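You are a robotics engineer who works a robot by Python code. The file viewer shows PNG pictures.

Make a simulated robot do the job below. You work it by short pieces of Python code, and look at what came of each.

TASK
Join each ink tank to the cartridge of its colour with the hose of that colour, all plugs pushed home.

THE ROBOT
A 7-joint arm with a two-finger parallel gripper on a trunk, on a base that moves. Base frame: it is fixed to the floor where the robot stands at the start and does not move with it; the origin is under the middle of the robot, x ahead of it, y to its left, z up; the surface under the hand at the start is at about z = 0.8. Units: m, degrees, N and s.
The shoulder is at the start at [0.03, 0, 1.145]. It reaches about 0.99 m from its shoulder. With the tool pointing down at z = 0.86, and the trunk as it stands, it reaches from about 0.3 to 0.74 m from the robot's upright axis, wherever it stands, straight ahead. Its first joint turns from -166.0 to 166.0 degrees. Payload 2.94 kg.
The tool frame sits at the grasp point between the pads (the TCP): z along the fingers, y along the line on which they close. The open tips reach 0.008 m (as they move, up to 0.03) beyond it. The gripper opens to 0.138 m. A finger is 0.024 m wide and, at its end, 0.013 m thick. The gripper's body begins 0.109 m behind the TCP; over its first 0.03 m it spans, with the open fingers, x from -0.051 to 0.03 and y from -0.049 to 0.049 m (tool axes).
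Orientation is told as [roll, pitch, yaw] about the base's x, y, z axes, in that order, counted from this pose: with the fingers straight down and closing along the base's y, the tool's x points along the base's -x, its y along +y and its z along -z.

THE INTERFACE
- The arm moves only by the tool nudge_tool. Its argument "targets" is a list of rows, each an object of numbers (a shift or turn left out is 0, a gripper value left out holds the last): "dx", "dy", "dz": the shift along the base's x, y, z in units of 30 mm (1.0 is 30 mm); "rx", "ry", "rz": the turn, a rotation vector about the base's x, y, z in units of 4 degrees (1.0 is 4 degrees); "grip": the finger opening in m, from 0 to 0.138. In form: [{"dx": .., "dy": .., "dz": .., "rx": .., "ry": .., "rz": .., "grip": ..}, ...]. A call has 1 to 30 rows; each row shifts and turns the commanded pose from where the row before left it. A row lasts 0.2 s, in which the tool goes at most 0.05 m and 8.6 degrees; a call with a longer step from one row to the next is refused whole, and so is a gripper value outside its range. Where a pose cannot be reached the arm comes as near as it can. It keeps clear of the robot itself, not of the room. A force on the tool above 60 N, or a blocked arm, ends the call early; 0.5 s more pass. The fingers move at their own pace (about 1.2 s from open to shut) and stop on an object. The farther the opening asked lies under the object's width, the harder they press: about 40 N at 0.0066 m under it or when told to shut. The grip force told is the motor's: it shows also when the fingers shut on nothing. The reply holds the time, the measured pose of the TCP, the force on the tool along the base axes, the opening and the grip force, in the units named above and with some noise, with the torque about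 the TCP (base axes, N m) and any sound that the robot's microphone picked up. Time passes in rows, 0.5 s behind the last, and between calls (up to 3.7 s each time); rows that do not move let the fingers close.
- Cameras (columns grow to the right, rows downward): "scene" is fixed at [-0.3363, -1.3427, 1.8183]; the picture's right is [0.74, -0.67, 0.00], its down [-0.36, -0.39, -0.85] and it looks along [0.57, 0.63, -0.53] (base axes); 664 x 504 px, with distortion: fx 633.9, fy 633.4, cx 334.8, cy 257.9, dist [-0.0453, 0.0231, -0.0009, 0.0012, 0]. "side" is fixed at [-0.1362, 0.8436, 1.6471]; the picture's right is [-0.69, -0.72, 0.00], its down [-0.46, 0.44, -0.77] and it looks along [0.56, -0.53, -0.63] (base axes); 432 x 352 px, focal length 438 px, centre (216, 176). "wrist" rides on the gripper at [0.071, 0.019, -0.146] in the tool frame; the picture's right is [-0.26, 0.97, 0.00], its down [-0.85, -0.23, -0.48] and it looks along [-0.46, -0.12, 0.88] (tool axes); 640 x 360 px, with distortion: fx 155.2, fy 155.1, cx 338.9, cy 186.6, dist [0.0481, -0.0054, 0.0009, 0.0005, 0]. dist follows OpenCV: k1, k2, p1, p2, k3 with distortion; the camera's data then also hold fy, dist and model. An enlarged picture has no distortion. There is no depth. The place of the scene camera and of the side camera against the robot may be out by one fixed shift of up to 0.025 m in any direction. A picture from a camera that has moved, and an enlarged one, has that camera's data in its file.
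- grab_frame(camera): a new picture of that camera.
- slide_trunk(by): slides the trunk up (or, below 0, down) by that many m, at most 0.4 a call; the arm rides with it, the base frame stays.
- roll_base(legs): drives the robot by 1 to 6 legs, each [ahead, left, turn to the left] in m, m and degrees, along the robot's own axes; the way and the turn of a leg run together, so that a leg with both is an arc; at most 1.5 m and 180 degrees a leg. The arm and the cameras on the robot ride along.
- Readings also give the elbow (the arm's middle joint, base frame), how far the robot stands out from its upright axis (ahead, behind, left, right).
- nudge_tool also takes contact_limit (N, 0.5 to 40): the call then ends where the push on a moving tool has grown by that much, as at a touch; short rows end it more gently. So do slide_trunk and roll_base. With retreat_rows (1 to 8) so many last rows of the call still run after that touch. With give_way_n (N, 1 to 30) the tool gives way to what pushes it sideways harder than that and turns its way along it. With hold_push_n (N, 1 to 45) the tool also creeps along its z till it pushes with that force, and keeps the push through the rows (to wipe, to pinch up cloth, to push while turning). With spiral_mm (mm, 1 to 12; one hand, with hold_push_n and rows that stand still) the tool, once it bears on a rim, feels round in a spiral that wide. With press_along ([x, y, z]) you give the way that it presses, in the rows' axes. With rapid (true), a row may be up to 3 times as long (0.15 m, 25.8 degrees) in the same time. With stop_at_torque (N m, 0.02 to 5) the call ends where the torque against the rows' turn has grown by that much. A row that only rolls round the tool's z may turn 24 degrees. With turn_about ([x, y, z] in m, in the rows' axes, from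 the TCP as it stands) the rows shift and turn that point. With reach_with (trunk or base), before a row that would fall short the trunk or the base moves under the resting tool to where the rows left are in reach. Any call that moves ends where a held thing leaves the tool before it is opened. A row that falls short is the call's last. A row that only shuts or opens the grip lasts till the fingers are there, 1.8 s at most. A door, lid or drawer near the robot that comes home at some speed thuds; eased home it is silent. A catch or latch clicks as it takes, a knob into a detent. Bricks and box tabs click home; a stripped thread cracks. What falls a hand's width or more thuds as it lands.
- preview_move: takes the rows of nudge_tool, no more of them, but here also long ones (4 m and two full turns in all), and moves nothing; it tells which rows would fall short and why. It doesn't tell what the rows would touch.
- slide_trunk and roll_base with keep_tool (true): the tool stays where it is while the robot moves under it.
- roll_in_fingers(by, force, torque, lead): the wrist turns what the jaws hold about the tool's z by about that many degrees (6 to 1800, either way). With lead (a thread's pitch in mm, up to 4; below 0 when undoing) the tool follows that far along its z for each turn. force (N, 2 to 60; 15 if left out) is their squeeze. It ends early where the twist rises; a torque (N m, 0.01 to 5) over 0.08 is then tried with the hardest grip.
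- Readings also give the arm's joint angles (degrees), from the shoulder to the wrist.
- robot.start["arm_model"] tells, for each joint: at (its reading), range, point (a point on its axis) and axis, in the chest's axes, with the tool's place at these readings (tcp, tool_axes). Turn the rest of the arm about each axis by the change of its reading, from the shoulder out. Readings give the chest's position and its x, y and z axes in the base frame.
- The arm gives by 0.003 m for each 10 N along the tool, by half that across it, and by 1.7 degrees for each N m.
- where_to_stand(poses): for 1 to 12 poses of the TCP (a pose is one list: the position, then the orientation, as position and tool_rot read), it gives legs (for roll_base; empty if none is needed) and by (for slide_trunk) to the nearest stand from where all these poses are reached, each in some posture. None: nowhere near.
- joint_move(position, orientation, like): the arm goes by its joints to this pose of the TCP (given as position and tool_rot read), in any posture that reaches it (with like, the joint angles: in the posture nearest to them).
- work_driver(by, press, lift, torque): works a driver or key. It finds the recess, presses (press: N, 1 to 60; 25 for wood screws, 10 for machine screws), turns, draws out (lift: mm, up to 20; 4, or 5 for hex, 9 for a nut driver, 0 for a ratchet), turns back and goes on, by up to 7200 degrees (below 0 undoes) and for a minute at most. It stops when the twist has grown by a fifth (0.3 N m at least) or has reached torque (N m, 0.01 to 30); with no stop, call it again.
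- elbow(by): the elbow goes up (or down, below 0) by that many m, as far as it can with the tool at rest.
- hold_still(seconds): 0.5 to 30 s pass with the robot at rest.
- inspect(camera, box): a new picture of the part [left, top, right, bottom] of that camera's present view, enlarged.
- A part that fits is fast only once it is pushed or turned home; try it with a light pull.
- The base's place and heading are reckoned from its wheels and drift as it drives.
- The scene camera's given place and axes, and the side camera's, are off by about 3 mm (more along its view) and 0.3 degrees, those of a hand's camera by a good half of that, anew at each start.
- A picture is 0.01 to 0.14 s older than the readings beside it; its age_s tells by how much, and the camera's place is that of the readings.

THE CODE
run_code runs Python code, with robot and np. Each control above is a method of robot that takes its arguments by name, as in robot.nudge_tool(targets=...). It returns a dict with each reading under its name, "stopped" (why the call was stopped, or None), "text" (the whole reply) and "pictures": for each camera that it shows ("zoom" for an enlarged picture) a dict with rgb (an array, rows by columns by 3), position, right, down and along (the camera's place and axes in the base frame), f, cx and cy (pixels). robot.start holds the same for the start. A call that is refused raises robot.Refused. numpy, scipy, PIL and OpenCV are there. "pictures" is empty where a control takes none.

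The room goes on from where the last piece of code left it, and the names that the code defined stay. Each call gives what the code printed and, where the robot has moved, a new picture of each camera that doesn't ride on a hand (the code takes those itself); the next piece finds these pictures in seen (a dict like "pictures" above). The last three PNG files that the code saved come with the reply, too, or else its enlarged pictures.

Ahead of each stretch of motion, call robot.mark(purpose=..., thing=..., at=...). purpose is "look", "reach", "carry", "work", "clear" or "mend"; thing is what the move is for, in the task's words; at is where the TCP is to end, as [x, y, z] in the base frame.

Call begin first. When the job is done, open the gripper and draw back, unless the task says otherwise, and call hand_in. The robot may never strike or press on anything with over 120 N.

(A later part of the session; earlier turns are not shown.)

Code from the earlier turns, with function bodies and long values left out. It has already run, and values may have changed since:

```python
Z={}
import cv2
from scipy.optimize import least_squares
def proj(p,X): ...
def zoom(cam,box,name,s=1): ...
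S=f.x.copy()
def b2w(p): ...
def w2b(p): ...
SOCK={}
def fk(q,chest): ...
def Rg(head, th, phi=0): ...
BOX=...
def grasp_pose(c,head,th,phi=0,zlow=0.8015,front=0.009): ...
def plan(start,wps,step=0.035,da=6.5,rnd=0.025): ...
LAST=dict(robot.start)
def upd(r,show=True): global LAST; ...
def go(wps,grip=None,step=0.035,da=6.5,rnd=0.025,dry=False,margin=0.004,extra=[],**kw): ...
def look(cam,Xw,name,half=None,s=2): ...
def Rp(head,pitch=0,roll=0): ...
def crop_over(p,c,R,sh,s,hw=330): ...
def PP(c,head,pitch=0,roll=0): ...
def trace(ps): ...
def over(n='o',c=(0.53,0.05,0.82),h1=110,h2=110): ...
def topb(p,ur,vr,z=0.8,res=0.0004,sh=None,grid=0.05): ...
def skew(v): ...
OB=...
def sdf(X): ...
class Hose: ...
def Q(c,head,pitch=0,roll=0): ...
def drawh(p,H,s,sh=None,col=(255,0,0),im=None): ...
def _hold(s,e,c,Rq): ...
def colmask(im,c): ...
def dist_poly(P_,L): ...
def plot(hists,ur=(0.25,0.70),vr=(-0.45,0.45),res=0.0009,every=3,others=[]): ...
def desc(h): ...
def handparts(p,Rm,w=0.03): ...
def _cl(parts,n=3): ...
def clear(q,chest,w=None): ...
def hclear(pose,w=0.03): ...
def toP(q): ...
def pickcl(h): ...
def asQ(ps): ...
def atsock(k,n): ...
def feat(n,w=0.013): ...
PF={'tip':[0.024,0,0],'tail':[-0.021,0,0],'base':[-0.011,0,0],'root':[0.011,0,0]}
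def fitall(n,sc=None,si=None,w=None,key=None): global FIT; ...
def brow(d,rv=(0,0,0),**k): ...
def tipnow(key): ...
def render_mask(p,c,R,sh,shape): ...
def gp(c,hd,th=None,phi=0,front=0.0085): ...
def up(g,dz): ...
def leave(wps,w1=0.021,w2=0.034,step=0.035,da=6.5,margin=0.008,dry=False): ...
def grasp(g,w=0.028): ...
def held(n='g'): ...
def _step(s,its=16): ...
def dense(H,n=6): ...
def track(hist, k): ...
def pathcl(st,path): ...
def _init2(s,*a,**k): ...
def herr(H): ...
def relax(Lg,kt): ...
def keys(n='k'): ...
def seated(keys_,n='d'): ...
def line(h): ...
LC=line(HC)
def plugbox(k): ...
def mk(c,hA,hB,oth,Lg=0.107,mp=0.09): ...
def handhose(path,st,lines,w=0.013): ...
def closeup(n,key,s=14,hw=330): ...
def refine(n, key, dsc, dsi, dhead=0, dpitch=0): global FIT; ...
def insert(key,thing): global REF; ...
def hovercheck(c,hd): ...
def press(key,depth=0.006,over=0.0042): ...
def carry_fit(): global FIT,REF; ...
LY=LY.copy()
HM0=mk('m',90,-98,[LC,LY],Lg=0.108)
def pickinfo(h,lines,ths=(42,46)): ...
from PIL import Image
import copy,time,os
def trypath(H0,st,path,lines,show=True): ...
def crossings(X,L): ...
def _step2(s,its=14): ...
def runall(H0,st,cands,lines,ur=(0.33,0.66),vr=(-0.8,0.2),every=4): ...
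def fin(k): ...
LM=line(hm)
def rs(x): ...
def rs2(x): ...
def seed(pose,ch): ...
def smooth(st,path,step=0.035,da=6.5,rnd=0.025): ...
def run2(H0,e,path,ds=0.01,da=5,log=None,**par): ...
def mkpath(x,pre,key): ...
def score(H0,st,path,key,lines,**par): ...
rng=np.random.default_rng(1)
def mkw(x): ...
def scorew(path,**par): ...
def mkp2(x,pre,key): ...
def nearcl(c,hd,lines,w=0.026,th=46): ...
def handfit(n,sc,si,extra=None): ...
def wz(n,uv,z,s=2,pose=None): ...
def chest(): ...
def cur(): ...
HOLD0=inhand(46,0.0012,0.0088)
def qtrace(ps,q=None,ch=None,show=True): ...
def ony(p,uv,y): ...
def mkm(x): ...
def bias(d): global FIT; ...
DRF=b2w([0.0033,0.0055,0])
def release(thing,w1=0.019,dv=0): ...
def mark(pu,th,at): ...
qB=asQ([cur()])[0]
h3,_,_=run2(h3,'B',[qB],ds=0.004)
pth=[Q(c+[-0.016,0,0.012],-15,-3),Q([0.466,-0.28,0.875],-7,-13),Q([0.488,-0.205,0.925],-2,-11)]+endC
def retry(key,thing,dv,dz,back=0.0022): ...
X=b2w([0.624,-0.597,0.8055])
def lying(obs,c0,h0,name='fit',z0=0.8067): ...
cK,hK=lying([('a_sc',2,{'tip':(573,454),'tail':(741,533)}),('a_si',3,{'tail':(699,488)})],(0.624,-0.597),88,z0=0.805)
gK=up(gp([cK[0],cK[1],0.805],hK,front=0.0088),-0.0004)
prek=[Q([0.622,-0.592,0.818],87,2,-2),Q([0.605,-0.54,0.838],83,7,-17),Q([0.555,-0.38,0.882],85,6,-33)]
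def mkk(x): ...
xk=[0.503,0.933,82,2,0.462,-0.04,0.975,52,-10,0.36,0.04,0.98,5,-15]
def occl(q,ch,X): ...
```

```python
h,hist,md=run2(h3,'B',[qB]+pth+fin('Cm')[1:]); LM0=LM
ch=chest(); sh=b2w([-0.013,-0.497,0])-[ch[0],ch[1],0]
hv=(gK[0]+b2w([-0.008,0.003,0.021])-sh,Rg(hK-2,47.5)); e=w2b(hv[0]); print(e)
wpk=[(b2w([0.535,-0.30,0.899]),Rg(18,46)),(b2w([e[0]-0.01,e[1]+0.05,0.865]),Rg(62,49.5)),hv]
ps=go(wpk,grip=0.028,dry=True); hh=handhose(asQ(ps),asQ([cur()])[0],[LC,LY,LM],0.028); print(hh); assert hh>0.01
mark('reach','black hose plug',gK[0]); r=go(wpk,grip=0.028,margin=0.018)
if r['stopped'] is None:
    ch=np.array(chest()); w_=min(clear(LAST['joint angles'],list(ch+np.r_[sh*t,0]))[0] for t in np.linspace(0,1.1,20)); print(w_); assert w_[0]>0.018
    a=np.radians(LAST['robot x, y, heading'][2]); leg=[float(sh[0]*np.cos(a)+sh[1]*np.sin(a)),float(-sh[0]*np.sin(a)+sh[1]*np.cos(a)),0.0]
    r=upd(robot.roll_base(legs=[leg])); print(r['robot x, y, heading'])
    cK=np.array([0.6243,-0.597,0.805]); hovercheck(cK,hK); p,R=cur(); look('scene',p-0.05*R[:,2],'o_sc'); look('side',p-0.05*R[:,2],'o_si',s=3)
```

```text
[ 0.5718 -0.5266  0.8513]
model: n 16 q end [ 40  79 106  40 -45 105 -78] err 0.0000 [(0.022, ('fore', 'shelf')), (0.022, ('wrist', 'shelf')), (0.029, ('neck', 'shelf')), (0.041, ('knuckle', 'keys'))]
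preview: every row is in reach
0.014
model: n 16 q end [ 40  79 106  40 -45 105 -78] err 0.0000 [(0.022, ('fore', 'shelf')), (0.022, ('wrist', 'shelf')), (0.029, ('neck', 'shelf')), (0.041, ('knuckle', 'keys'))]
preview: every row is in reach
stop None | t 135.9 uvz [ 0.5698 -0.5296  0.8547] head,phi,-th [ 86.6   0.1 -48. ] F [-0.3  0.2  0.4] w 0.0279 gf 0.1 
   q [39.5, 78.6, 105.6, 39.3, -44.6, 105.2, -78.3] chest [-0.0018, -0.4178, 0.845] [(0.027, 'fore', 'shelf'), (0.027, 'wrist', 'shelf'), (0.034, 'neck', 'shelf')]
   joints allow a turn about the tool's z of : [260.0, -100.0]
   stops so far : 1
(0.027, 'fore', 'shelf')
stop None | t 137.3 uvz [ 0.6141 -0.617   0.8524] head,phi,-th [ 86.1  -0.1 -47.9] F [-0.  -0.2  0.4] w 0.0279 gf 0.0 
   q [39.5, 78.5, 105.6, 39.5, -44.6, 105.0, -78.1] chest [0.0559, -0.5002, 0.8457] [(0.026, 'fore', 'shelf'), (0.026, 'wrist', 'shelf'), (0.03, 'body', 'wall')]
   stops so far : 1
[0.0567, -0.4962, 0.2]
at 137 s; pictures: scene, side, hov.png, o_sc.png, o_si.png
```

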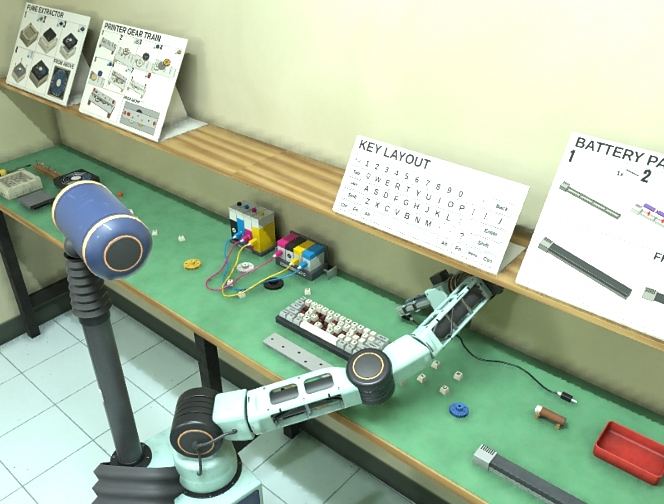

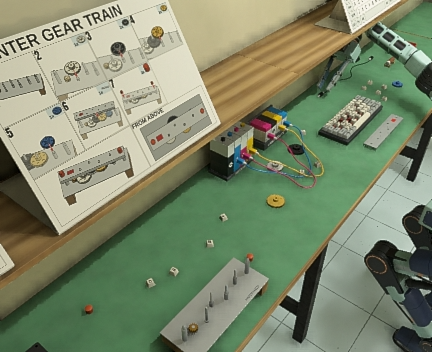

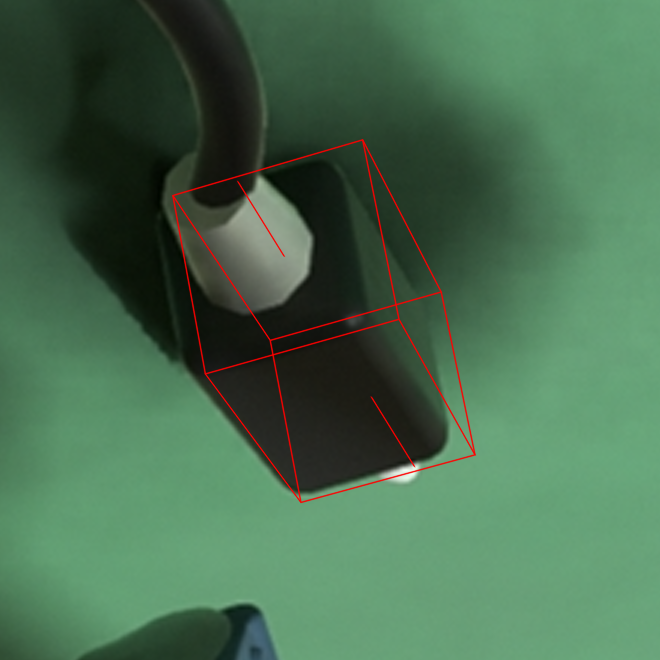

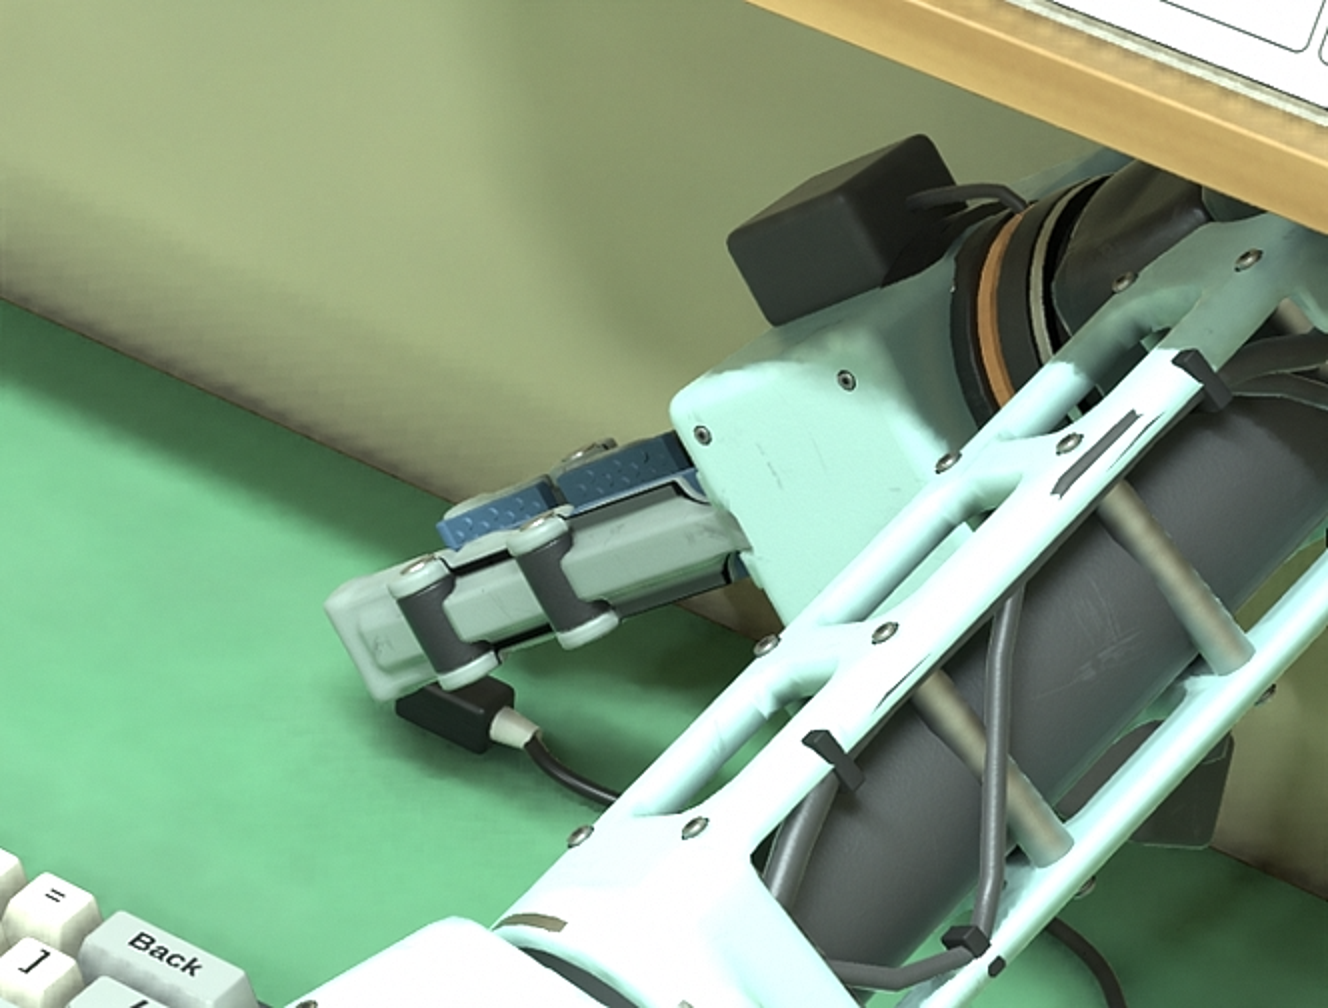

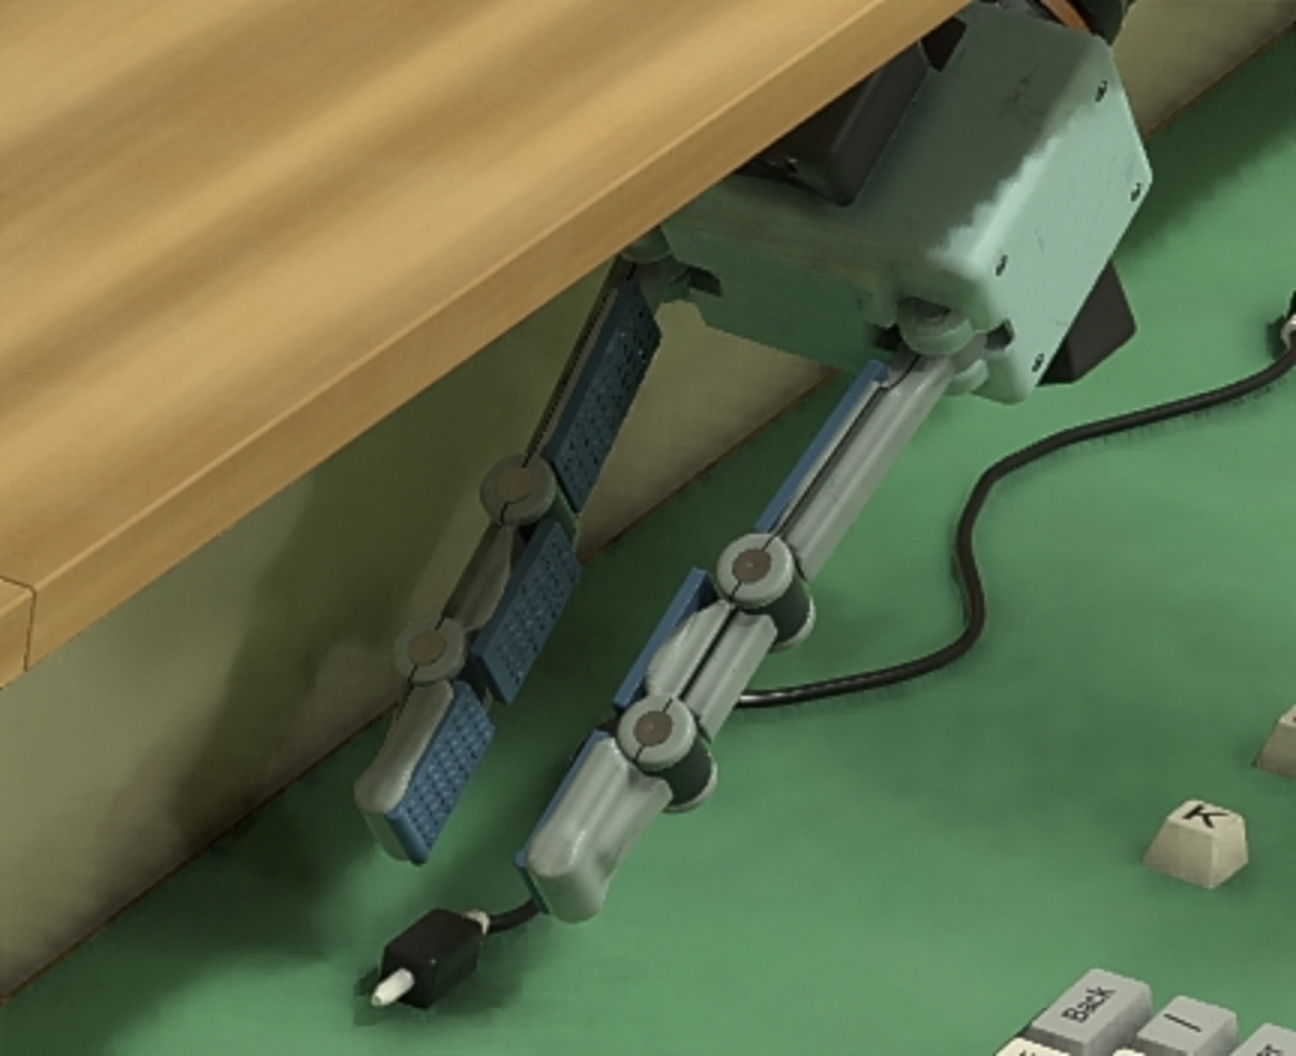

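```python
x=handfit('o',{'Lu1':(847,380),'Lu2':(702,435)},{'Lu1':(1103,91),'Lu2':(1002,264),'Ld1':(1137,190),'Ld2':(1038,362)})
DRF=DRF+b2w([-0.0014,0,0]); hK=89.0
g=up(gp(cK+[0.0002,0.0003,0],hK,front=0.0088),-0.0002); print(w2b(g[0]),w2b(cur()[0]))
assert np.linalg.norm(w2b(x[:3])-[-0.0014,0,-0.0013])<0.0025
r=go([(g[0]+b2w([-0.001,-0.0005,0.013]),g[1]),g],grip=0.028,step=0.01,rnd=0.004,contact_limit=4,margin=0.015)
if r['stopped'] is None:
    print(w2b(cur()[0]-g[0])*1000); r=upd(robot.nudge_tool(targets=[{'grip':0.0}]))
held()
```

```text
offset [-0.0009 -0.0014 -0.0007] [ 0.12  0.13 -0.39] [-1.4  1.7 -0.2  1.1 -0.9 -1.7 -0.8 -1.3 -0.4 -0.3 -0.2 -1.4  0.4  0.6 -0.3]
[ 0.6241 -0.6182  0.8305] [ 0.6158 -0.6123  0.8539]
model: n 5 q end [ 35  79 103  32 -47 108 -84] err 0.0000 [(0.021, ('body', 'wall')), (0.027, ('fore', 'shelf')), (0.027, ('wrist', 'shelf')), (0.029, ('knuckle', 'wall'))]
preview: every row is in reach
stop None | t 139.1 uvz [ 0.6229 -0.6243  0.8291] head,phi,-th [ 89.1  -0.2 -45.9] F [-0.5 -0.2  0.8] w 0.0279 gf 0.0 
   q [34.7, 78.7, 102.8, 31.1, -46.8, 108.4, -85.2] chest [0.0561, -0.5005, 0.8457] [(0.02, 'body', 'wall'), (0.027, 'knuckle', 'wall'), (0.028, 'fore', 'wall')]
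   joints allow a turn about the tool's z of : [270.0, -90.0]
   stops so far : 1
[ 0.7731 -0.219  -0.931 ]
stop None | t 139.8 uvz [ 0.6229 -0.6244  0.8289] head,phi,-th [ 89.1  -0.2 -45.9] F [-0.2 -0.6  0.8] w 0.0135 gf 39.9 
   q [34.7, 78.7, 102.7, 31.1, -46.8, 108.4, -85.2] chest [0.0561, -0.5005, 0.8457] [(0.02, 'body', 'wall'), (0.028, 'fore', 'wall'), (0.028, 'wrist', 'wall')]
   mean force : [0.03, 0.11, 0.0]
   joints allow a turn about the tool's z of : [270.0, -90.0]
   stops so far : 1
at 140 s; pictures: scene, side, fit.png
```

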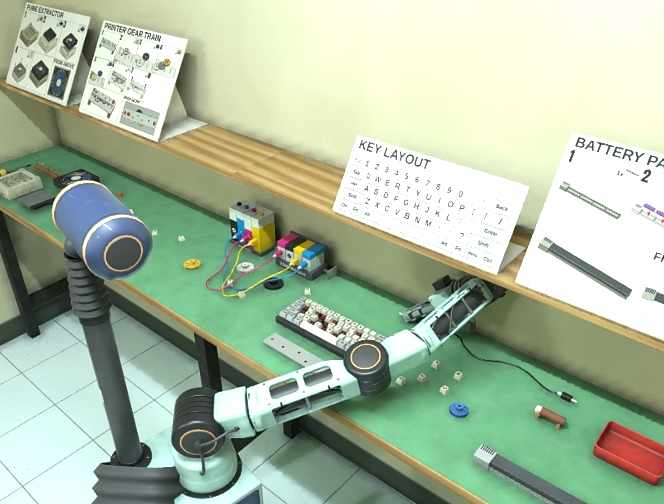

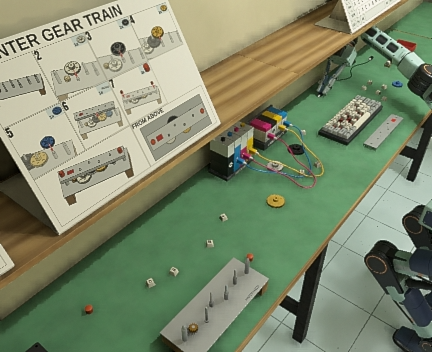

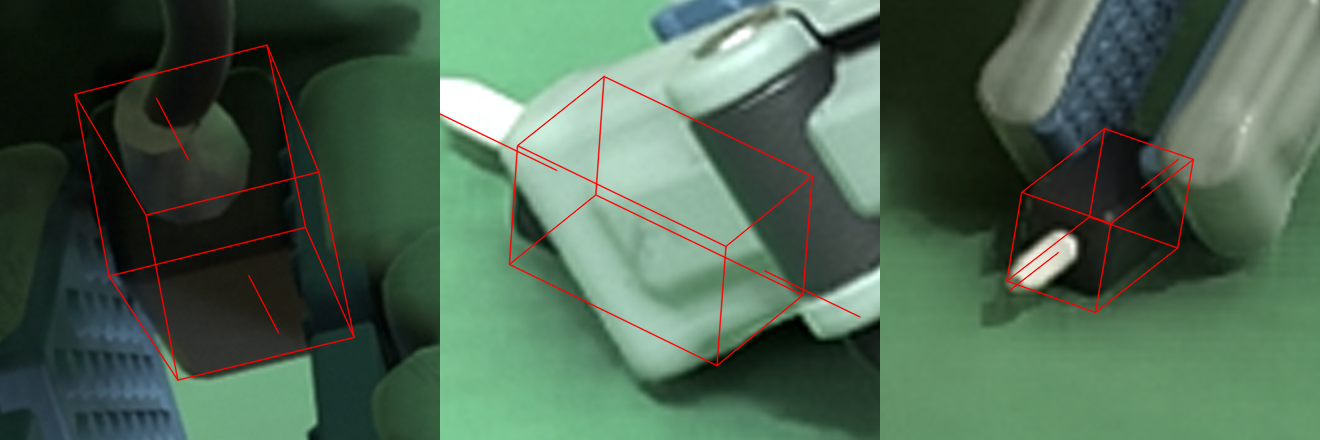

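```python
HOLD=(HOLD0[0]+HOLD0[1]@[0.0003,0,0.0008],HOLD0[1])
z=zoom('scene',[205,215,335,314],'ov1'); z2=zoom('side',[235,125,340,210],'ov2'); i1=i2=None
for L in (LC,LY,LM): i1=drawh(z,L,2,im=i1); i2=drawh(z2,L,3,im=i2)
keys(); os.remove('k_sc.png'); Image.fromarray(i1).save('ov1.png'); Image.fromarray(i2).save('ov2.png')
```

```text
at 140 s; pictures: c.png, ov1.png, ov2.png
```

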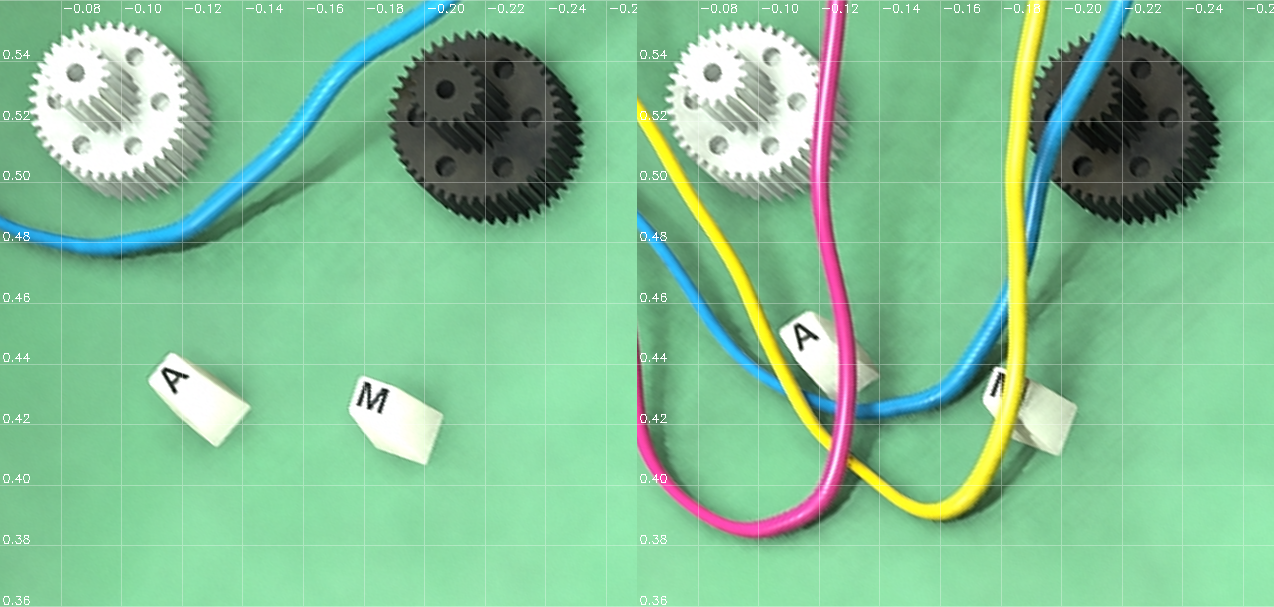

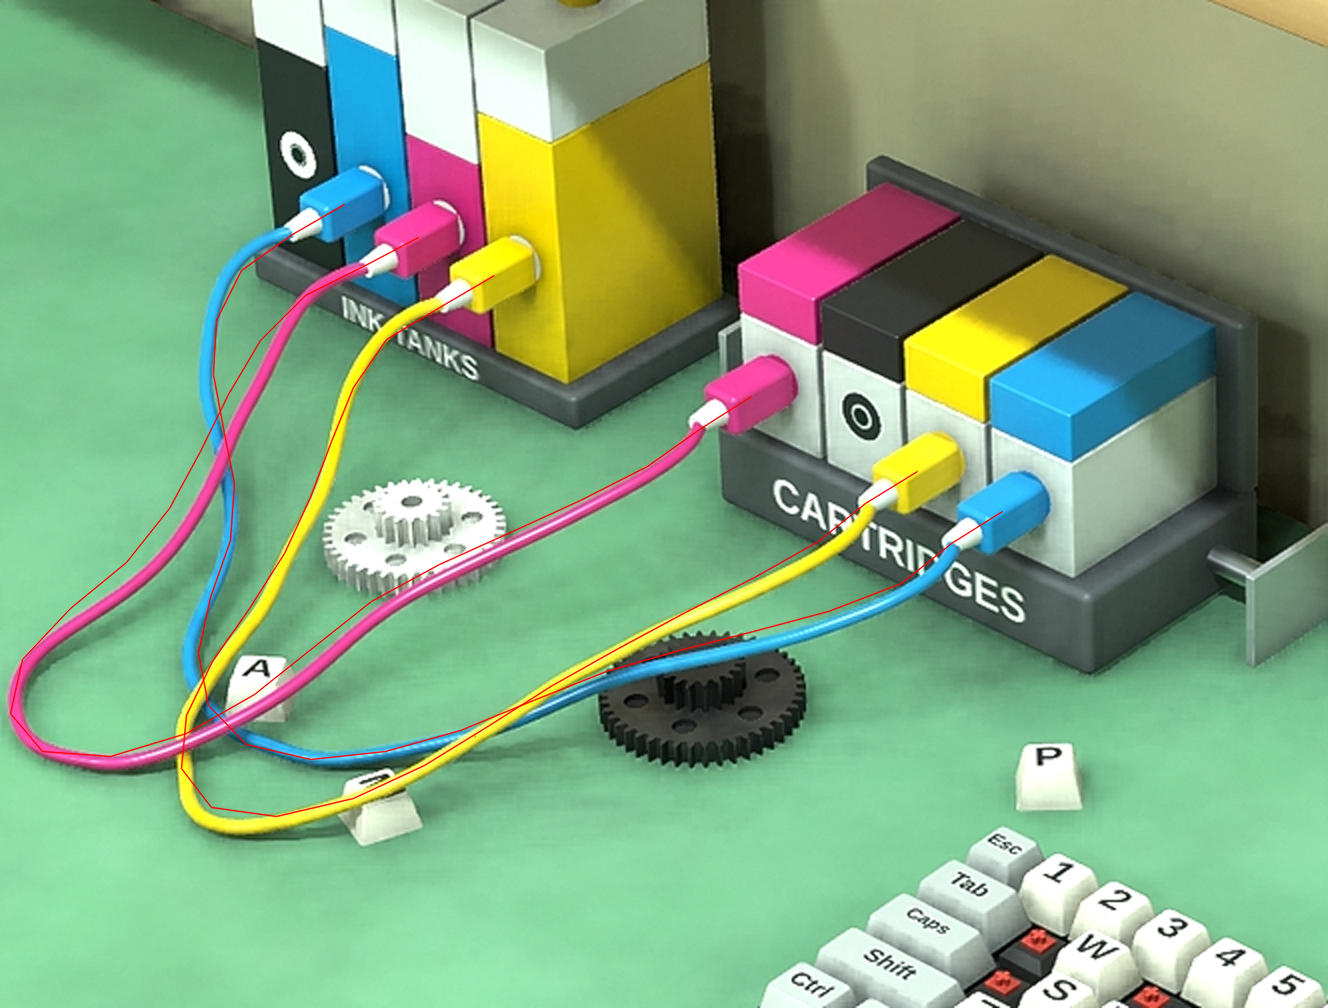

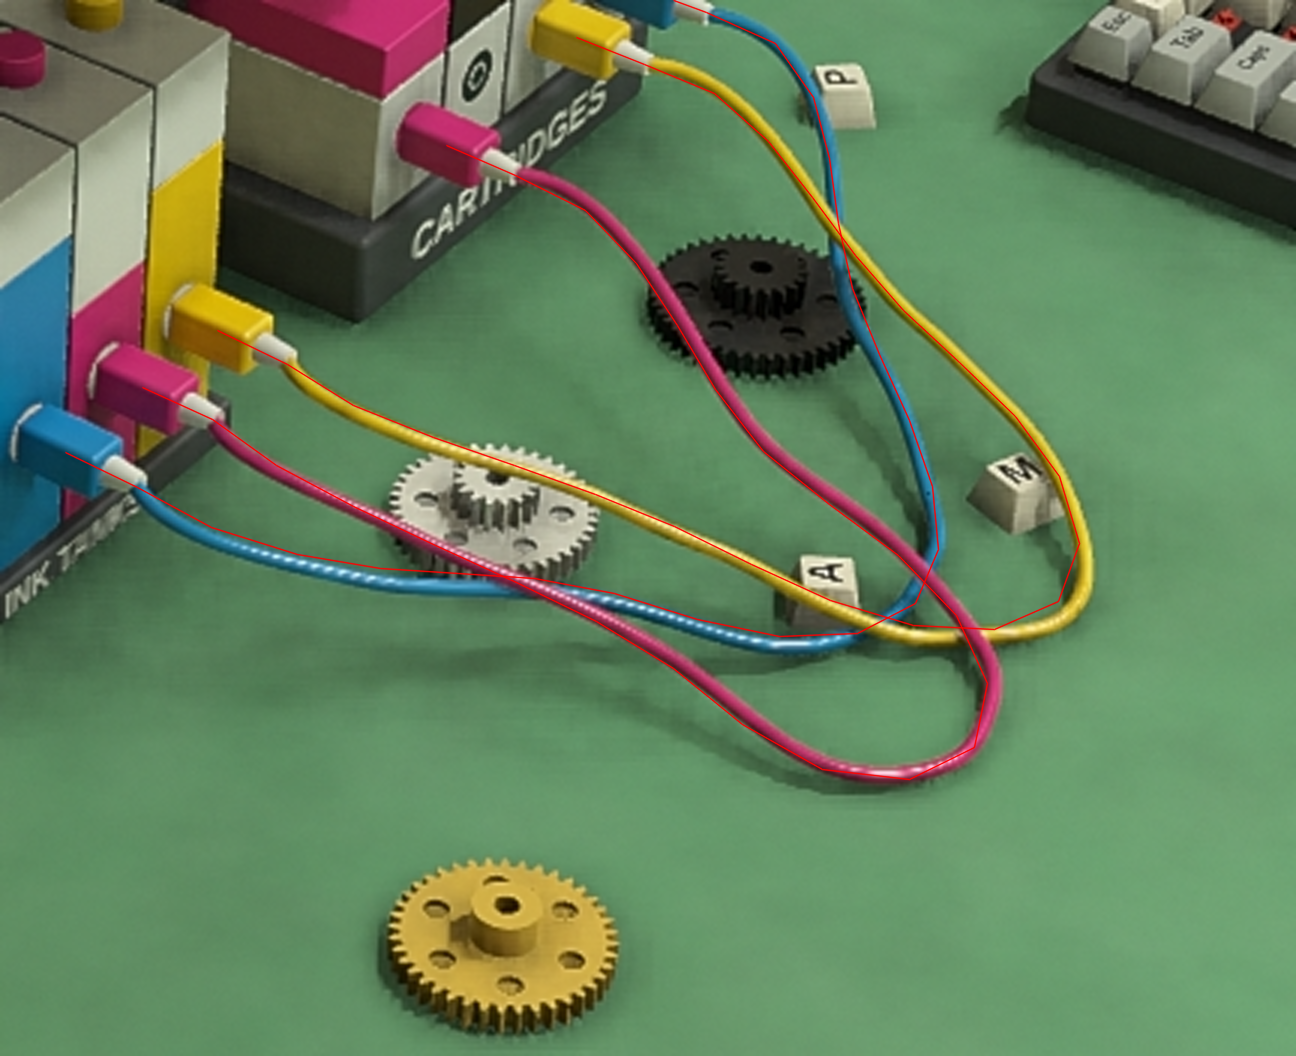

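```python
HK0=mk('k',88,-93,[LC,LY,LM],Lg=0.108); HK0.mu=1.2; qk=asQ([cur()])[0]; print(qk[0],HK0.l.sum(),HM0.l.sum())
def mkk(x):
    u4,z4,h4,p4,u5,v5,z5,h5,p5,u6,v6,z6,h6,p6,r6,u7,z7=x
    return prek+[Q([u4,-0.18,z4],h4,p4,-26),Q([u5,v5,z5],h5,p5,-10*h5/60),Q([u6,v6,z6],h6,p6,r6),Q([u7,0.024+(v6-0.024)*0.2,z7],h6*0.2,0,r6*0.4),Q([0.55,0.024,0.869],0),Q([0.5635,0.0238,0.849],0)]
x0=np.array([0.503,0.933,82,2,0.465,-0.04,0.975,55,-4,0.44,0.06,0.98,12,-4,0,0.525,0.91]); sg=np.array([0.003,0.004,3,2,0.008,0.012,0.012,7,4,0.04,0.035,0.035,15,8,12,0.008,0.008])
POP=[]; t0=time.time(); L3=[LC,LY,LM]
while time.time()-t0<330:
    x=x0+sg*rng.normal(size=17)*(len(POP)>0); J,h,hist,info=score(HK0,qk,mkk(x),'Tk',L3)
    if J<99: n_=nearcl(info[2],info[3][0],L3); J+=max(0,0.015-n_)*100; info=info+(n_,)
    POP.append((J,x,info,hist))
POP.sort(key=lambda a:a[0]); print(len(POP))
for J,x,info,_ in POP[:12]: print(x.round(3).tolist(),'\n    ',*info)
im=plot([],ur=(0.38,0.56),vr=(-0.40,-0.15),res=0.0003,others=L3)
for J,x,info,_ in POP:
    if J<99: c,e=info[2],info[3]; cv2.putText(im,'%d'%e[2],(int((-0.15-c[1])/0.0003),int((0.56-c[0])/0.0003)),0,0.4,(200,0,0) if info[4].get('M',1)<0.003 else (0,0,220))
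Image.fromarray(im).save('pl2.png')
Image.fromarray(np.hstack([plot([p[3]],ur=(0.28,0.62),vr=(-0.42,0.15),res=0.0008,every=2,others=L3) for p in POP[:2]])).save('pl.png')
```

```text
[ 0.6253 -0.5968  0.8054] 0.4679919125271916 0.469302235331895
101
[0.502, 0.932, 80.377, 4.361, 0.481, -0.051, 0.977, 51.788, -2.9, 0.423, 0.124, 0.966, 26.806, 4.558, -4.715, 0.536, 0.91] 
     4.27 33 [ 0.468 -0.269  0.808] [-61.  10.   5.] {'kb': -0.0, 'A': 0.007, 'M': 0.008, 'P': 0.027} (0.066, 'cam', 'bench') (0.024, 'body', 'shelf') 0.001
[0.503, 0.932, 83.021, 0.699, 0.47, -0.037, 0.964, 47.217, -2.774, 0.441, 0.082, 0.975, 9.875, -16.535, -14.354, 0.528, 0.907] 
     4.97 34 [ 0.474 -0.277  0.808] [-56.   7.  14.] {'kb': -0.0, 'A': 0.01, 'M': 0.008, 'P': 0.024} (0.063, 'knuckle', 'keyb') (0.028, 'body', 'shelf') 0.006
[0.5, 0.923, 82.528, 4.059, 0.467, -0.03, 0.976, 49.817, -6.431, 0.443, 0.101, 0.996, 15.029, 5.432, 0.655, 0.529, 0.921] 
     4.43 34 [ 0.47  -0.267  0.808] [-60.  10.   4.] {'kb': -0.0, 'A': 0.006, 'M': 0.009, 'P': 0.024} (0.066, 'cam', 'bench') (0.029, 'body', 'wall') -0.001
[0.5, 0.927, 85.977, 4.539, 0.462, -0.033, 0.996, 54.527, -6.147, 0.45, 0.059, 1.016, 12.842, -12.211, -7.439, 0.523, 0.901] 
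     4.97 34 [ 0.475 -0.275  0.808] [-56.   8.  14.] {'kb': -0.0, 'A': 0.009, 'M': 0.008, 'P': 0.024} (0.065, 'knuckle', 'keyb') (0.025, 'body', 'shelf') 0.004
[0.502, 0.936, 81.513, 4.02, 0.461, -0.048, 0.983, 52.993, -6.224, 0.347, 0.023, 1.06, 14.258, -3.488, -10.754, 0.525, 0.908] 
     4.93 36 [ 0.435 -0.247  0.806] [-47.  -4.  10.] {'kb': -0.001, 'A': 0.039, 'M': 0.01, 'P': 0.027} (0.066, 'cam', 'bench') (0.028, 'body', 'shelf') 0.002
[0.501, 0.931, 84.317, 2.887, 0.464, -0.033, 0.972, 61.954, -0.638, 0.432, 0.112, 0.949, 25.601, 8.336, -5.293, 0.518, 0.899] 
     5.5 32 [ 0.479 -0.287  0.808] [-59.   7.  21.] {'kb': -0.0, 'A': 0.007, 'M': 0.016, 'P': 0.024} (0.055, 'knuckle', 'keyb') (0.029, 'body', 'wall') 0.007
[0.505, 0.932, 78.171, 3.62, 0.466, -0.043, 0.993, 43.73, -6.907, 0.426, 0.087, 0.951, 11.747, -18.261, -0.541, 0.518, 0.898] 
     5.92 33 [ 0.472 -0.282  0.808] [-56.   4.  23.] {'kb': -0.001, 'A': 0.013, 'M': 0.006, 'P': 0.023} (0.058, 'knuckle', 'keyb') (0.029, 'body', 'shelf') 0.011
[0.5, 0.928, 82.324, 0.619, 0.465, -0.033, 0.964, 56.687, -2.921, 0.435, 0.123, 0.967, 37.233, 3.969, 0.031, 0.532, 0.909] 
     5.07 32 [ 0.478 -0.28   0.808] [-63.  10.  11.] {'kb': -0.001, 'A': 0.005, 'M': 0.019, 'P': 0.022} (0.064, 'knuckle', 'keyb') (0.029, 'body', 'wall') 0.002
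[0.501, 0.935, 77.244, 2.974, 0.466, -0.052, 0.961, 48.018, -5.869, 0.406, 0.089, 0.947, 15.904, -8.933, 5.821, 0.53, 0.901] 
     6.38 33 [ 0.469 -0.286  0.807] [-54.   3.  25.] {'kb': -0.001, 'A': 0.016, 'M': 0.003, 'P': 0.024} (0.053, 'knuckle', 'keyb') (0.029, 'body', 'wall') 0.017
[0.506, 0.939, 75.699, 3.452, 0.48, -0.015, 1.0, 51.147, -8.145, 0.44, 0.072, 0.968, 5.146, 0.606, -1.145, 0.527, 0.922] 
     5.8 34 [ 0.479 -0.287  0.808] [-56.   5.  24.] {'kb': -0.0, 'A': 0.01, 'M': 0.011, 'P': 0.023} (0.054, 'knuckle', 'keyb') (0.018, 'body', 'shelf') 0.009
[0.504, 0.931, 81.667, 2.703, 0.462, -0.05, 0.969, 60.122, -4.162, 0.449, 0.082, 0.977, 16.374, -11.236, -19.195, 0.533, 0.899] 
     5.62 33 [ 0.48  -0.285  0.808] [-56.   6.  23.] {'kb': -0.0, 'A': 0.009, 'M': 0.013, 'P': 0.024} (0.055, 'knuckle', 'keyb') (0.029, 'body', 'wall') 0.007
[0.503, 0.929, 85.92, -1.289, 0.456, -0.026, 0.961, 45.197, -5.693, 0.427, 0.075, 0.984, 18.291, 5.833, -13.391, 0.53, 0.925] 
     5.97 34 [ 0.479 -0.288  0.808] [-54.   4.  26.] {'kb': -0.0, 'A': 0.012, 'M': 0.009, 'P': 0.023} (0.051, 'knuckle', 'keyb') (0.022, 'body', 'shelf') 0.01
at 140 s; pictures: pl2.png, pl.png
```

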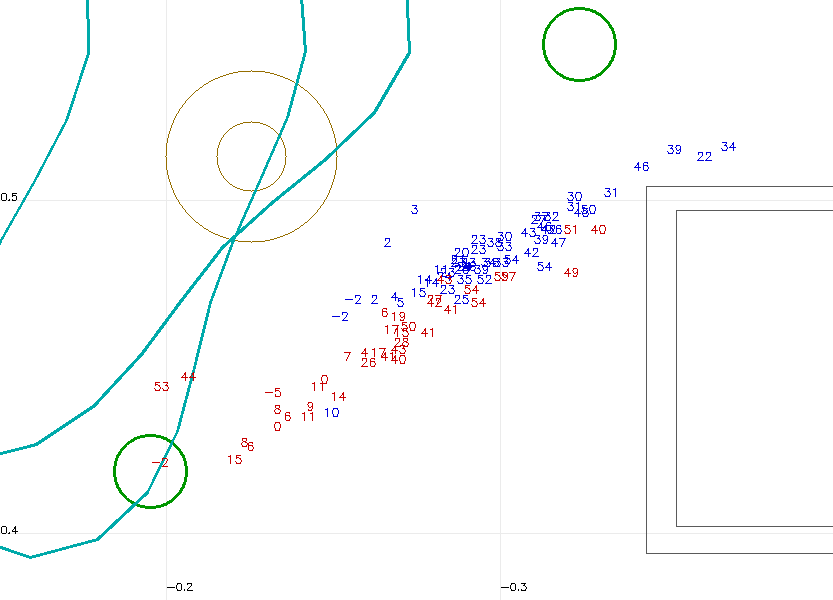

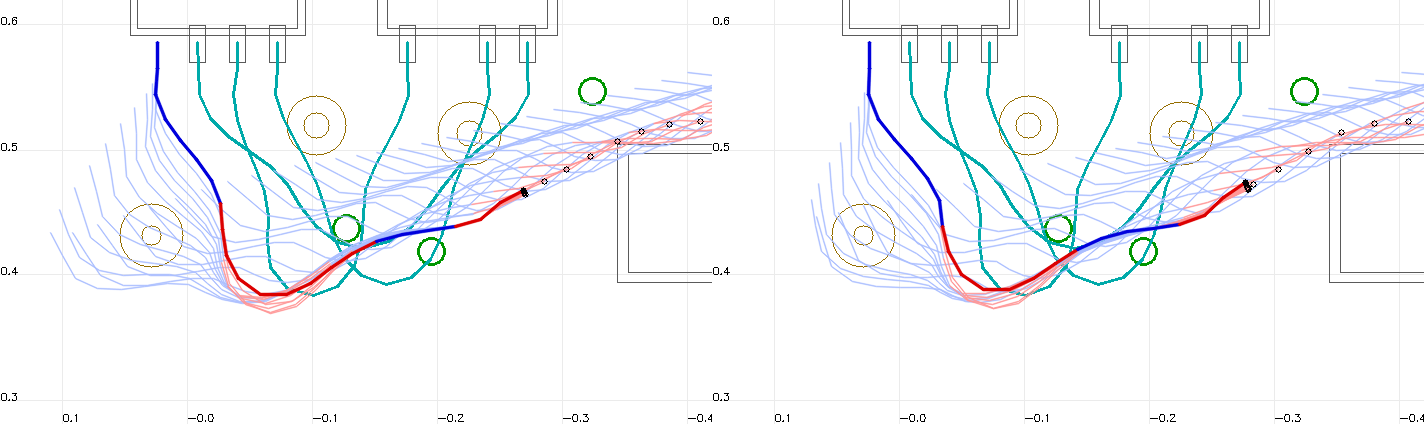

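```python
POPi=POP
x0=np.array([0.503,0.933,82,2,0.455,-0.03,0.975,50,-4,0.275,0.0,1.0,10,-4,0,0.50,0.91]); sg=np.array([0.002,0.003,2,1,0.008,0.012,0.012,6,4,0.02,0.025,0.035,14,7,4,0.01,0.015])
POP=[]; t0=time.time()
while time.time()-t0<240:
    x=x0+sg*rng.normal(size=17)*(len(POP)>0); J,h,hist,info=score(HK0,qk,mkk(x),'Tk',L3)
    if J<99:
        n_=nearcl(info[2],info[3][0],L3); gg=min(np.linalg.norm(np.maximum(np.c_[np.linalg.norm(dense(H)[:,:2]-[0.4315,0.029],axis=1)-0.026,dense(H)[:,2]-0.81],0),axis=1).min() for H in hist)
        J+=max(0,0.02-n_)*100+max(0,0.02-info[4].get('M',1))*50; info=info+(n_,round(gg,3))
    POP.append((J,x,info,hist))
POP.sort(key=lambda a:a[0]); print(len(POP))
for J,x,info,_ in POP[:14]: print(x[4:].round(3).tolist(),'\n    ',*info[:5],*info[7:])
Image.fromarray(np.hstack([plot([p[3]],ur=(0.2,0.62),vr=(-0.42,0.12),res=0.0008,every=2,others=L3) for p in POP[:2]])).save('pl.png')
```

```text
58
[0.464, -0.042, 0.998, 54.49, -7.252, 0.245, 0.001, 0.988, 22.068, -11.641, 2.187, 0.511, 0.902] 
     5.05 38 [ 0.41  -0.278  0.806] [-60.  -4.   9.] {'kb': -0.001, 'M': 0.023, 'P': 0.029} 0.028 0.034
[0.463, -0.032, 0.975, 59.805, -0.258, 0.245, -0.006, 1.021, 3.392, -10.286, -2.041, 0.495, 0.906] 
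     5.25 40 [ 0.378 -0.25   0.806] [-62.  -4.   9.] {'kb': -0.001, 'M': 0.025, 'P': 0.026} 0.022 0.018
[0.443, -0.019, 0.983, 49.296, 7.222, 0.25, -0.021, 0.986, 15.165, -16.321, -4.978, 0.503, 0.886] 
     5.05 38 [ 0.418 -0.284  0.806] [-59.  -5.   9.] {'kb': -0.001, 'A': 0.037, 'M': 0.015, 'P': 0.027} 0.031 0.037
[0.455, -0.03, 0.975, 50.0, -4.0, 0.275, 0.0, 1.0, 10.0, -4.0, 0.0, 0.5, 0.91] 
     4.95 38 [ 0.425 -0.27   0.806] [-53.  -4.   9.] {'kb': -0.0, 'A': 0.039, 'M': 0.017, 'P': 0.025} 0.018 0.032
[0.474, -0.048, 0.974, 52.385, -3.847, 0.296, 0.006, 1.011, 21.542, -13.327, -0.58, 0.477, 0.895] 
     4.93 36 [ 0.434 -0.277  0.806] [-51.  -5.  10.] {'kb': -0.001, 'A': 0.034, 'M': 0.01, 'P': 0.028} 0.021 0.036
[0.448, -0.009, 0.98, 53.343, -3.611, 0.255, -0.023, 1.009, 19.485, 4.875, 3.977, 0.499, 0.885] 
     5.03 38 [ 0.429 -0.283  0.806] [-55.  -5.  10.] {'kb': -0.0, 'A': 0.034, 'M': 0.01, 'P': 0.027} 0.027 0.037
[0.472, -0.034, 0.98, 53.657, -1.385, 0.259, -0.006, 1.009, 3.663, -8.642, 1.193, 0.511, 0.871] 
     5.25 39 [ 0.399 -0.259  0.806] [-57.  -4.   9.] {'kb': -0.002, 'M': 0.023, 'P': 0.026} 0.017 0.024
[0.457, -0.005, 0.969, 53.421, -2.131, 0.259, -0.011, 0.997, 1.786, -8.086, 2.351, 0.51, 0.886] 
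     5.15 40 [ 0.408 -0.264  0.806] [-56.  -4.   9.] {'kb': -0.0, 'M': 0.014, 'P': 0.027} 0.019 0.027
[0.462, -0.008, 0.96, 41.154, -5.722, 0.232, -0.005, 1.006, 4.641, -8.15, -2.268, 0.5, 0.916] 
     5.25 41 [ 0.385 -0.253  0.806] [-61.  -4.   9.] {'kb': -0.0, 'M': 0.015, 'P': 0.028} 0.019 0.02
[0.45, -0.026, 0.984, 44.844, -2.091, 0.272, -0.02, 1.012, -1.56, 11.566, -0.928, 0.501, 0.89] 
     5.25 40 [ 0.425 -0.269  0.806] [-52.  -4.   9.] {'kb': -0.001, 'A': 0.039, 'M': 0.018, 'P': 0.028} 0.017 0.032
[0.458, -0.037, 0.949, 43.598, -7.217, 0.267, 0.018, 0.999, 13.769, -14.105, 3.155, 0.516, 0.907] 
     5.15 39 [ 0.409 -0.261  0.806] [-55.  -4.   9.] {'kb': -0.001, 'M': 0.018, 'P': 0.027} 0.016 0.026
[0.443, -0.042, 0.995, 45.941, -5.158, 0.255, 0.005, 0.954, -8.992, -10.264, -7.92, 0.485, 0.925] 
     5.35 41 [ 0.406 -0.262  0.806] [-56.  -4.   9.] {'kb': -0.001, 'M': 0.025, 'P': 0.028} 0.017 0.026
[0.474, -0.028, 0.97, 57.603, -5.324, 0.27, 0.022, 0.99, 10.515, 0.344, -3.074, 0.507, 0.916] 
     5.03 38 [ 0.421 -0.261  0.806] [-51.  -4.  10.] {'kb': -0.0, 'M': 0.017, 'P': 0.024} 0.012 0.027
[0.449, -0.025, 0.972, 51.014, -6.736, 0.304, 0.01, 1.01, 13.393, -7.004, -4.582, 0.491, 0.904] 
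     5.03 37 [ 0.434 -0.269  0.806] [-49.  -5.  10.] {'kb': -0.001, 'A': 0.036, 'M': 0.012, 'P': 0.027} 0.014 0.033
at 140 s; pictures: pl.png
```

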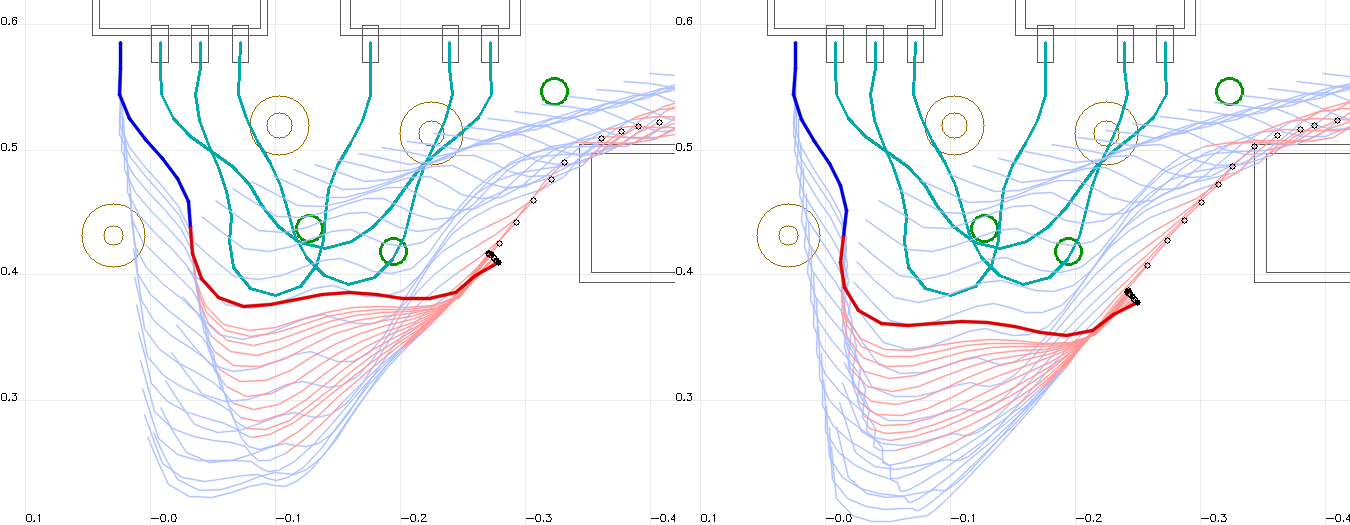

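```python
for xk in ([0.503,0.933,82,2,0.46,-0.03,0.975,54,-4,0.25,-0.005,1.01,8,-12,0,0.50,0.905],):
    pk=mkk(xk); ps=plan(cur(),[toP(q) for q in pk]); print(len(ps)); q3,e3,c3=qtrace(ps); print(occl(q3[-1],chest(),b2w(SOCK['Tk'])))
    for mu in (0.9,1.2,1.7):
        h,hist,md=run2(HK0,'A',asQ(ps)+fin('Tk')[1:],mu=mu); c,e=desc(h); print(mu,c,e,md,nearcl(c,e[0],L3))
gB=grasp_pose((0.40,-0.27),-60,46); ps=plan(ps[-1],[(b2w([0.50,-0.05,0.905]),Rg(-10,46)),up(gB,0.05),gB]); q4,e4,c4=qtrace(ps,q3[-1])
```

```text
39
0 [ 40  80 104  41 -45 103 -81] [ 0.322 -0.201  0.073] (0.029, 'body', 'wall')
2 [ 54  83 109  69 -44  85 -74] [ 0.268 -0.268  0.053] (0.043, 'fore', 'shelf')
4 [ 60  85 111  88 -47  70 -69] [ 0.235 -0.295  0.043] (0.042, 'fore', 'shelf')
6 [ 62  83 113 101 -51  59 -63] [ 0.225 -0.3    0.054] (0.04, 'fore', 'shelf')
8 [ 62  79 113 111 -56  49 -55] [ 0.225 -0.294  0.082] (0.05, 'fore', 'shelf')
10 [ 57  71 113 114 -57  44 -43] [ 0.237 -0.266  0.132] (0.046, 'body', 'shelf')
12 [ 52  62 112 113 -58  41 -32] [ 0.248 -0.224  0.183] (0.032, 'body', 'shelf')
14 [ 44  52 110 110 -57  40 -22] [ 0.251 -0.171  0.23 ] (0.03, 'body', 'shelf')
16 [ 36  39 106 105 -54  40  -5] [ 0.228 -0.103  0.285] (0.031, 'body', 'shelf')
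18 [ 20  28  94  96 -48  45  10] [ 0.2   -0.027  0.318] (0.035, 'body', 'shelf')
20 [  1  23  81  87 -47  54  26] [0.174 0.03  0.33 ] (0.065, 'body', 'shelf')
22 [-11  17  75  85 -47  62  44] [0.138 0.054 0.341] (0.123, 'knuckle', 'shelf')
24 [-27  18  68  80 -51  76  61] [0.125 0.084 0.339] (0.169, 'knuckle', 'shelf')
26 [-44  22  63  71 -55  92  77] [0.118 0.126 0.327] (0.176, 'upper', 'bench')
28 [-49  26  60  67 -58  96  83] [0.121 0.151 0.316] (0.175, 'upper', 'bench')
30 [-47  29  57  69 -63  90  83] [0.14  0.159 0.306] (0.172, 'upper', 'bench')
32 [-45  33  54  68 -68  85  84] [0.161 0.172 0.29 ] (0.137, 'body', 'shelf')
34 [-45  39  50  65 -73  81  84] [0.182 0.189 0.268] (0.092, 'body', 'shelf')
36 [-45  45  47  60 -77  78  83] [0.203 0.211 0.237] (0.068, 'knuckle', 'Tc')
38 [-45  49  46  57 -79  75  82] [0.216 0.221 0.218] (0.028, 'knuckle', 'Tc')
[np.float64(0.085), np.float64(0.218)]
0.9 [ 0.376 -0.259  0.806] [-68.  -4.   8.] {'kb': -0.0, 'M': 0.022, 'P': 0.026} 0.026
1.2 [ 0.39  -0.26   0.806] [-61.  -4.   9.] {'kb': -0.003, 'M': 0.028, 'P': 0.027} 0.02
1.7 [ 0.404 -0.262  0.806] [-52.  -5.  10.] {'kb': -0.002, 'M': 0.032, 'P': 0.029} 0.018
0 [-44  47  46  59 -78  76  84] [0.214 0.214 0.226] (0.036, 'knuckle', 'Tc')
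2 [-41  40  46  68 -75  80  92] [0.203 0.185 0.258] (0.066, 'knuckle', 'Tc')
4 [-40  36  46  75 -71  87 101] [0.191 0.167 0.278] (0.088, 'knuckle', 'Ty')
6 [-39  33  45  79 -67  93 112] [0.183 0.156 0.288] (0.107, 'body', 'shelf')
8 [-38  30  43  84 -61  98 121] [0.177 0.143 0.298] (0.119, 'body', 'shelf')
10 [-35  28  42  89 -55 101 130] [0.171 0.129 0.307] (0.113, 'knuckle', 'keys')
12 [-35  29  41  94 -53  99 137] [0.178 0.129 0.304] (0.078, 'cam', 'bench')
at 140 s; pictures: none, as the robot has not moved
```

```python
mark('carry','black hose plug',toP(pk[-1])[0])
PS1=plan(cur(),[toP(q) for q in pk[:5]])
r=go([toP(q) for q in pk[:5]],margin=0.018); E_=[w2b(cur()[0]-PS1[-1][0])*1000]; print(E_)
z=zoom('scene',[200,160,440,342],'ov1'); z2=zoom('side',[230,70,400,208],'ov2'); im1=im2=None; H1={}
for mu,col in ((1.2,(255,0,0)),(1.7,(255,255,0))):
    H1[mu],hist,md=run2(HK0,'A',asQ(PS1),mu=mu); print(desc(H1[mu]),md); im1=drawh(z,line(H1[mu]),2,col=col,im=im1); im2=drawh(z2,line(H1[mu]),3,col=col,im=im2)
Image.fromarray(im1).save('ov1.png'); Image.fromarray(im2).save('ov2.png')
```

```text
model: n 21 q end [  3  26  82  86 -48  53  20] err 0.0000 [(0.029, ('body', 'wall')), (0.03, ('body', 'shelf')), (0.038, ('knuckle', 'wall')), (0.039, ('fore', 'shelf'))]
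preview: every row is in reach
stop None | t 144.5 uvz [ 0.442  -0.0497  1.0004] head,phi,-th [ 54.4  -8.9 -41.9] F [-0.3 -0.7 -0.1] w 0.0135 gf 39.8 
   q [2.4, 26.7, 82.9, 85.7, -48.8, 53.4, 20.8] chest [0.0561, -0.5005, 0.8458] [(0.045, 'body', 'shelf'), (0.064, 'knuckle', 'shelf'), (0.077, 'body', 'bracket')]
   joints allow a turn about the tool's z of : [170.0, -200.0]
   stops so far : 1
[array([-1.1964,  1.0239,  0.1073])]
(array([ 0.523, -0.407,  0.806]), array([-72.,  -1.,   8.])) {'kb': -0.0, 'P': 0.028}
(array([ 0.523, -0.412,  0.806]), array([-72.,   1.,   8.])) {'kb': -0.0, 'P': 0.028}
at 144 s; pictures: scene, side, ov1.png, ov2.png
```

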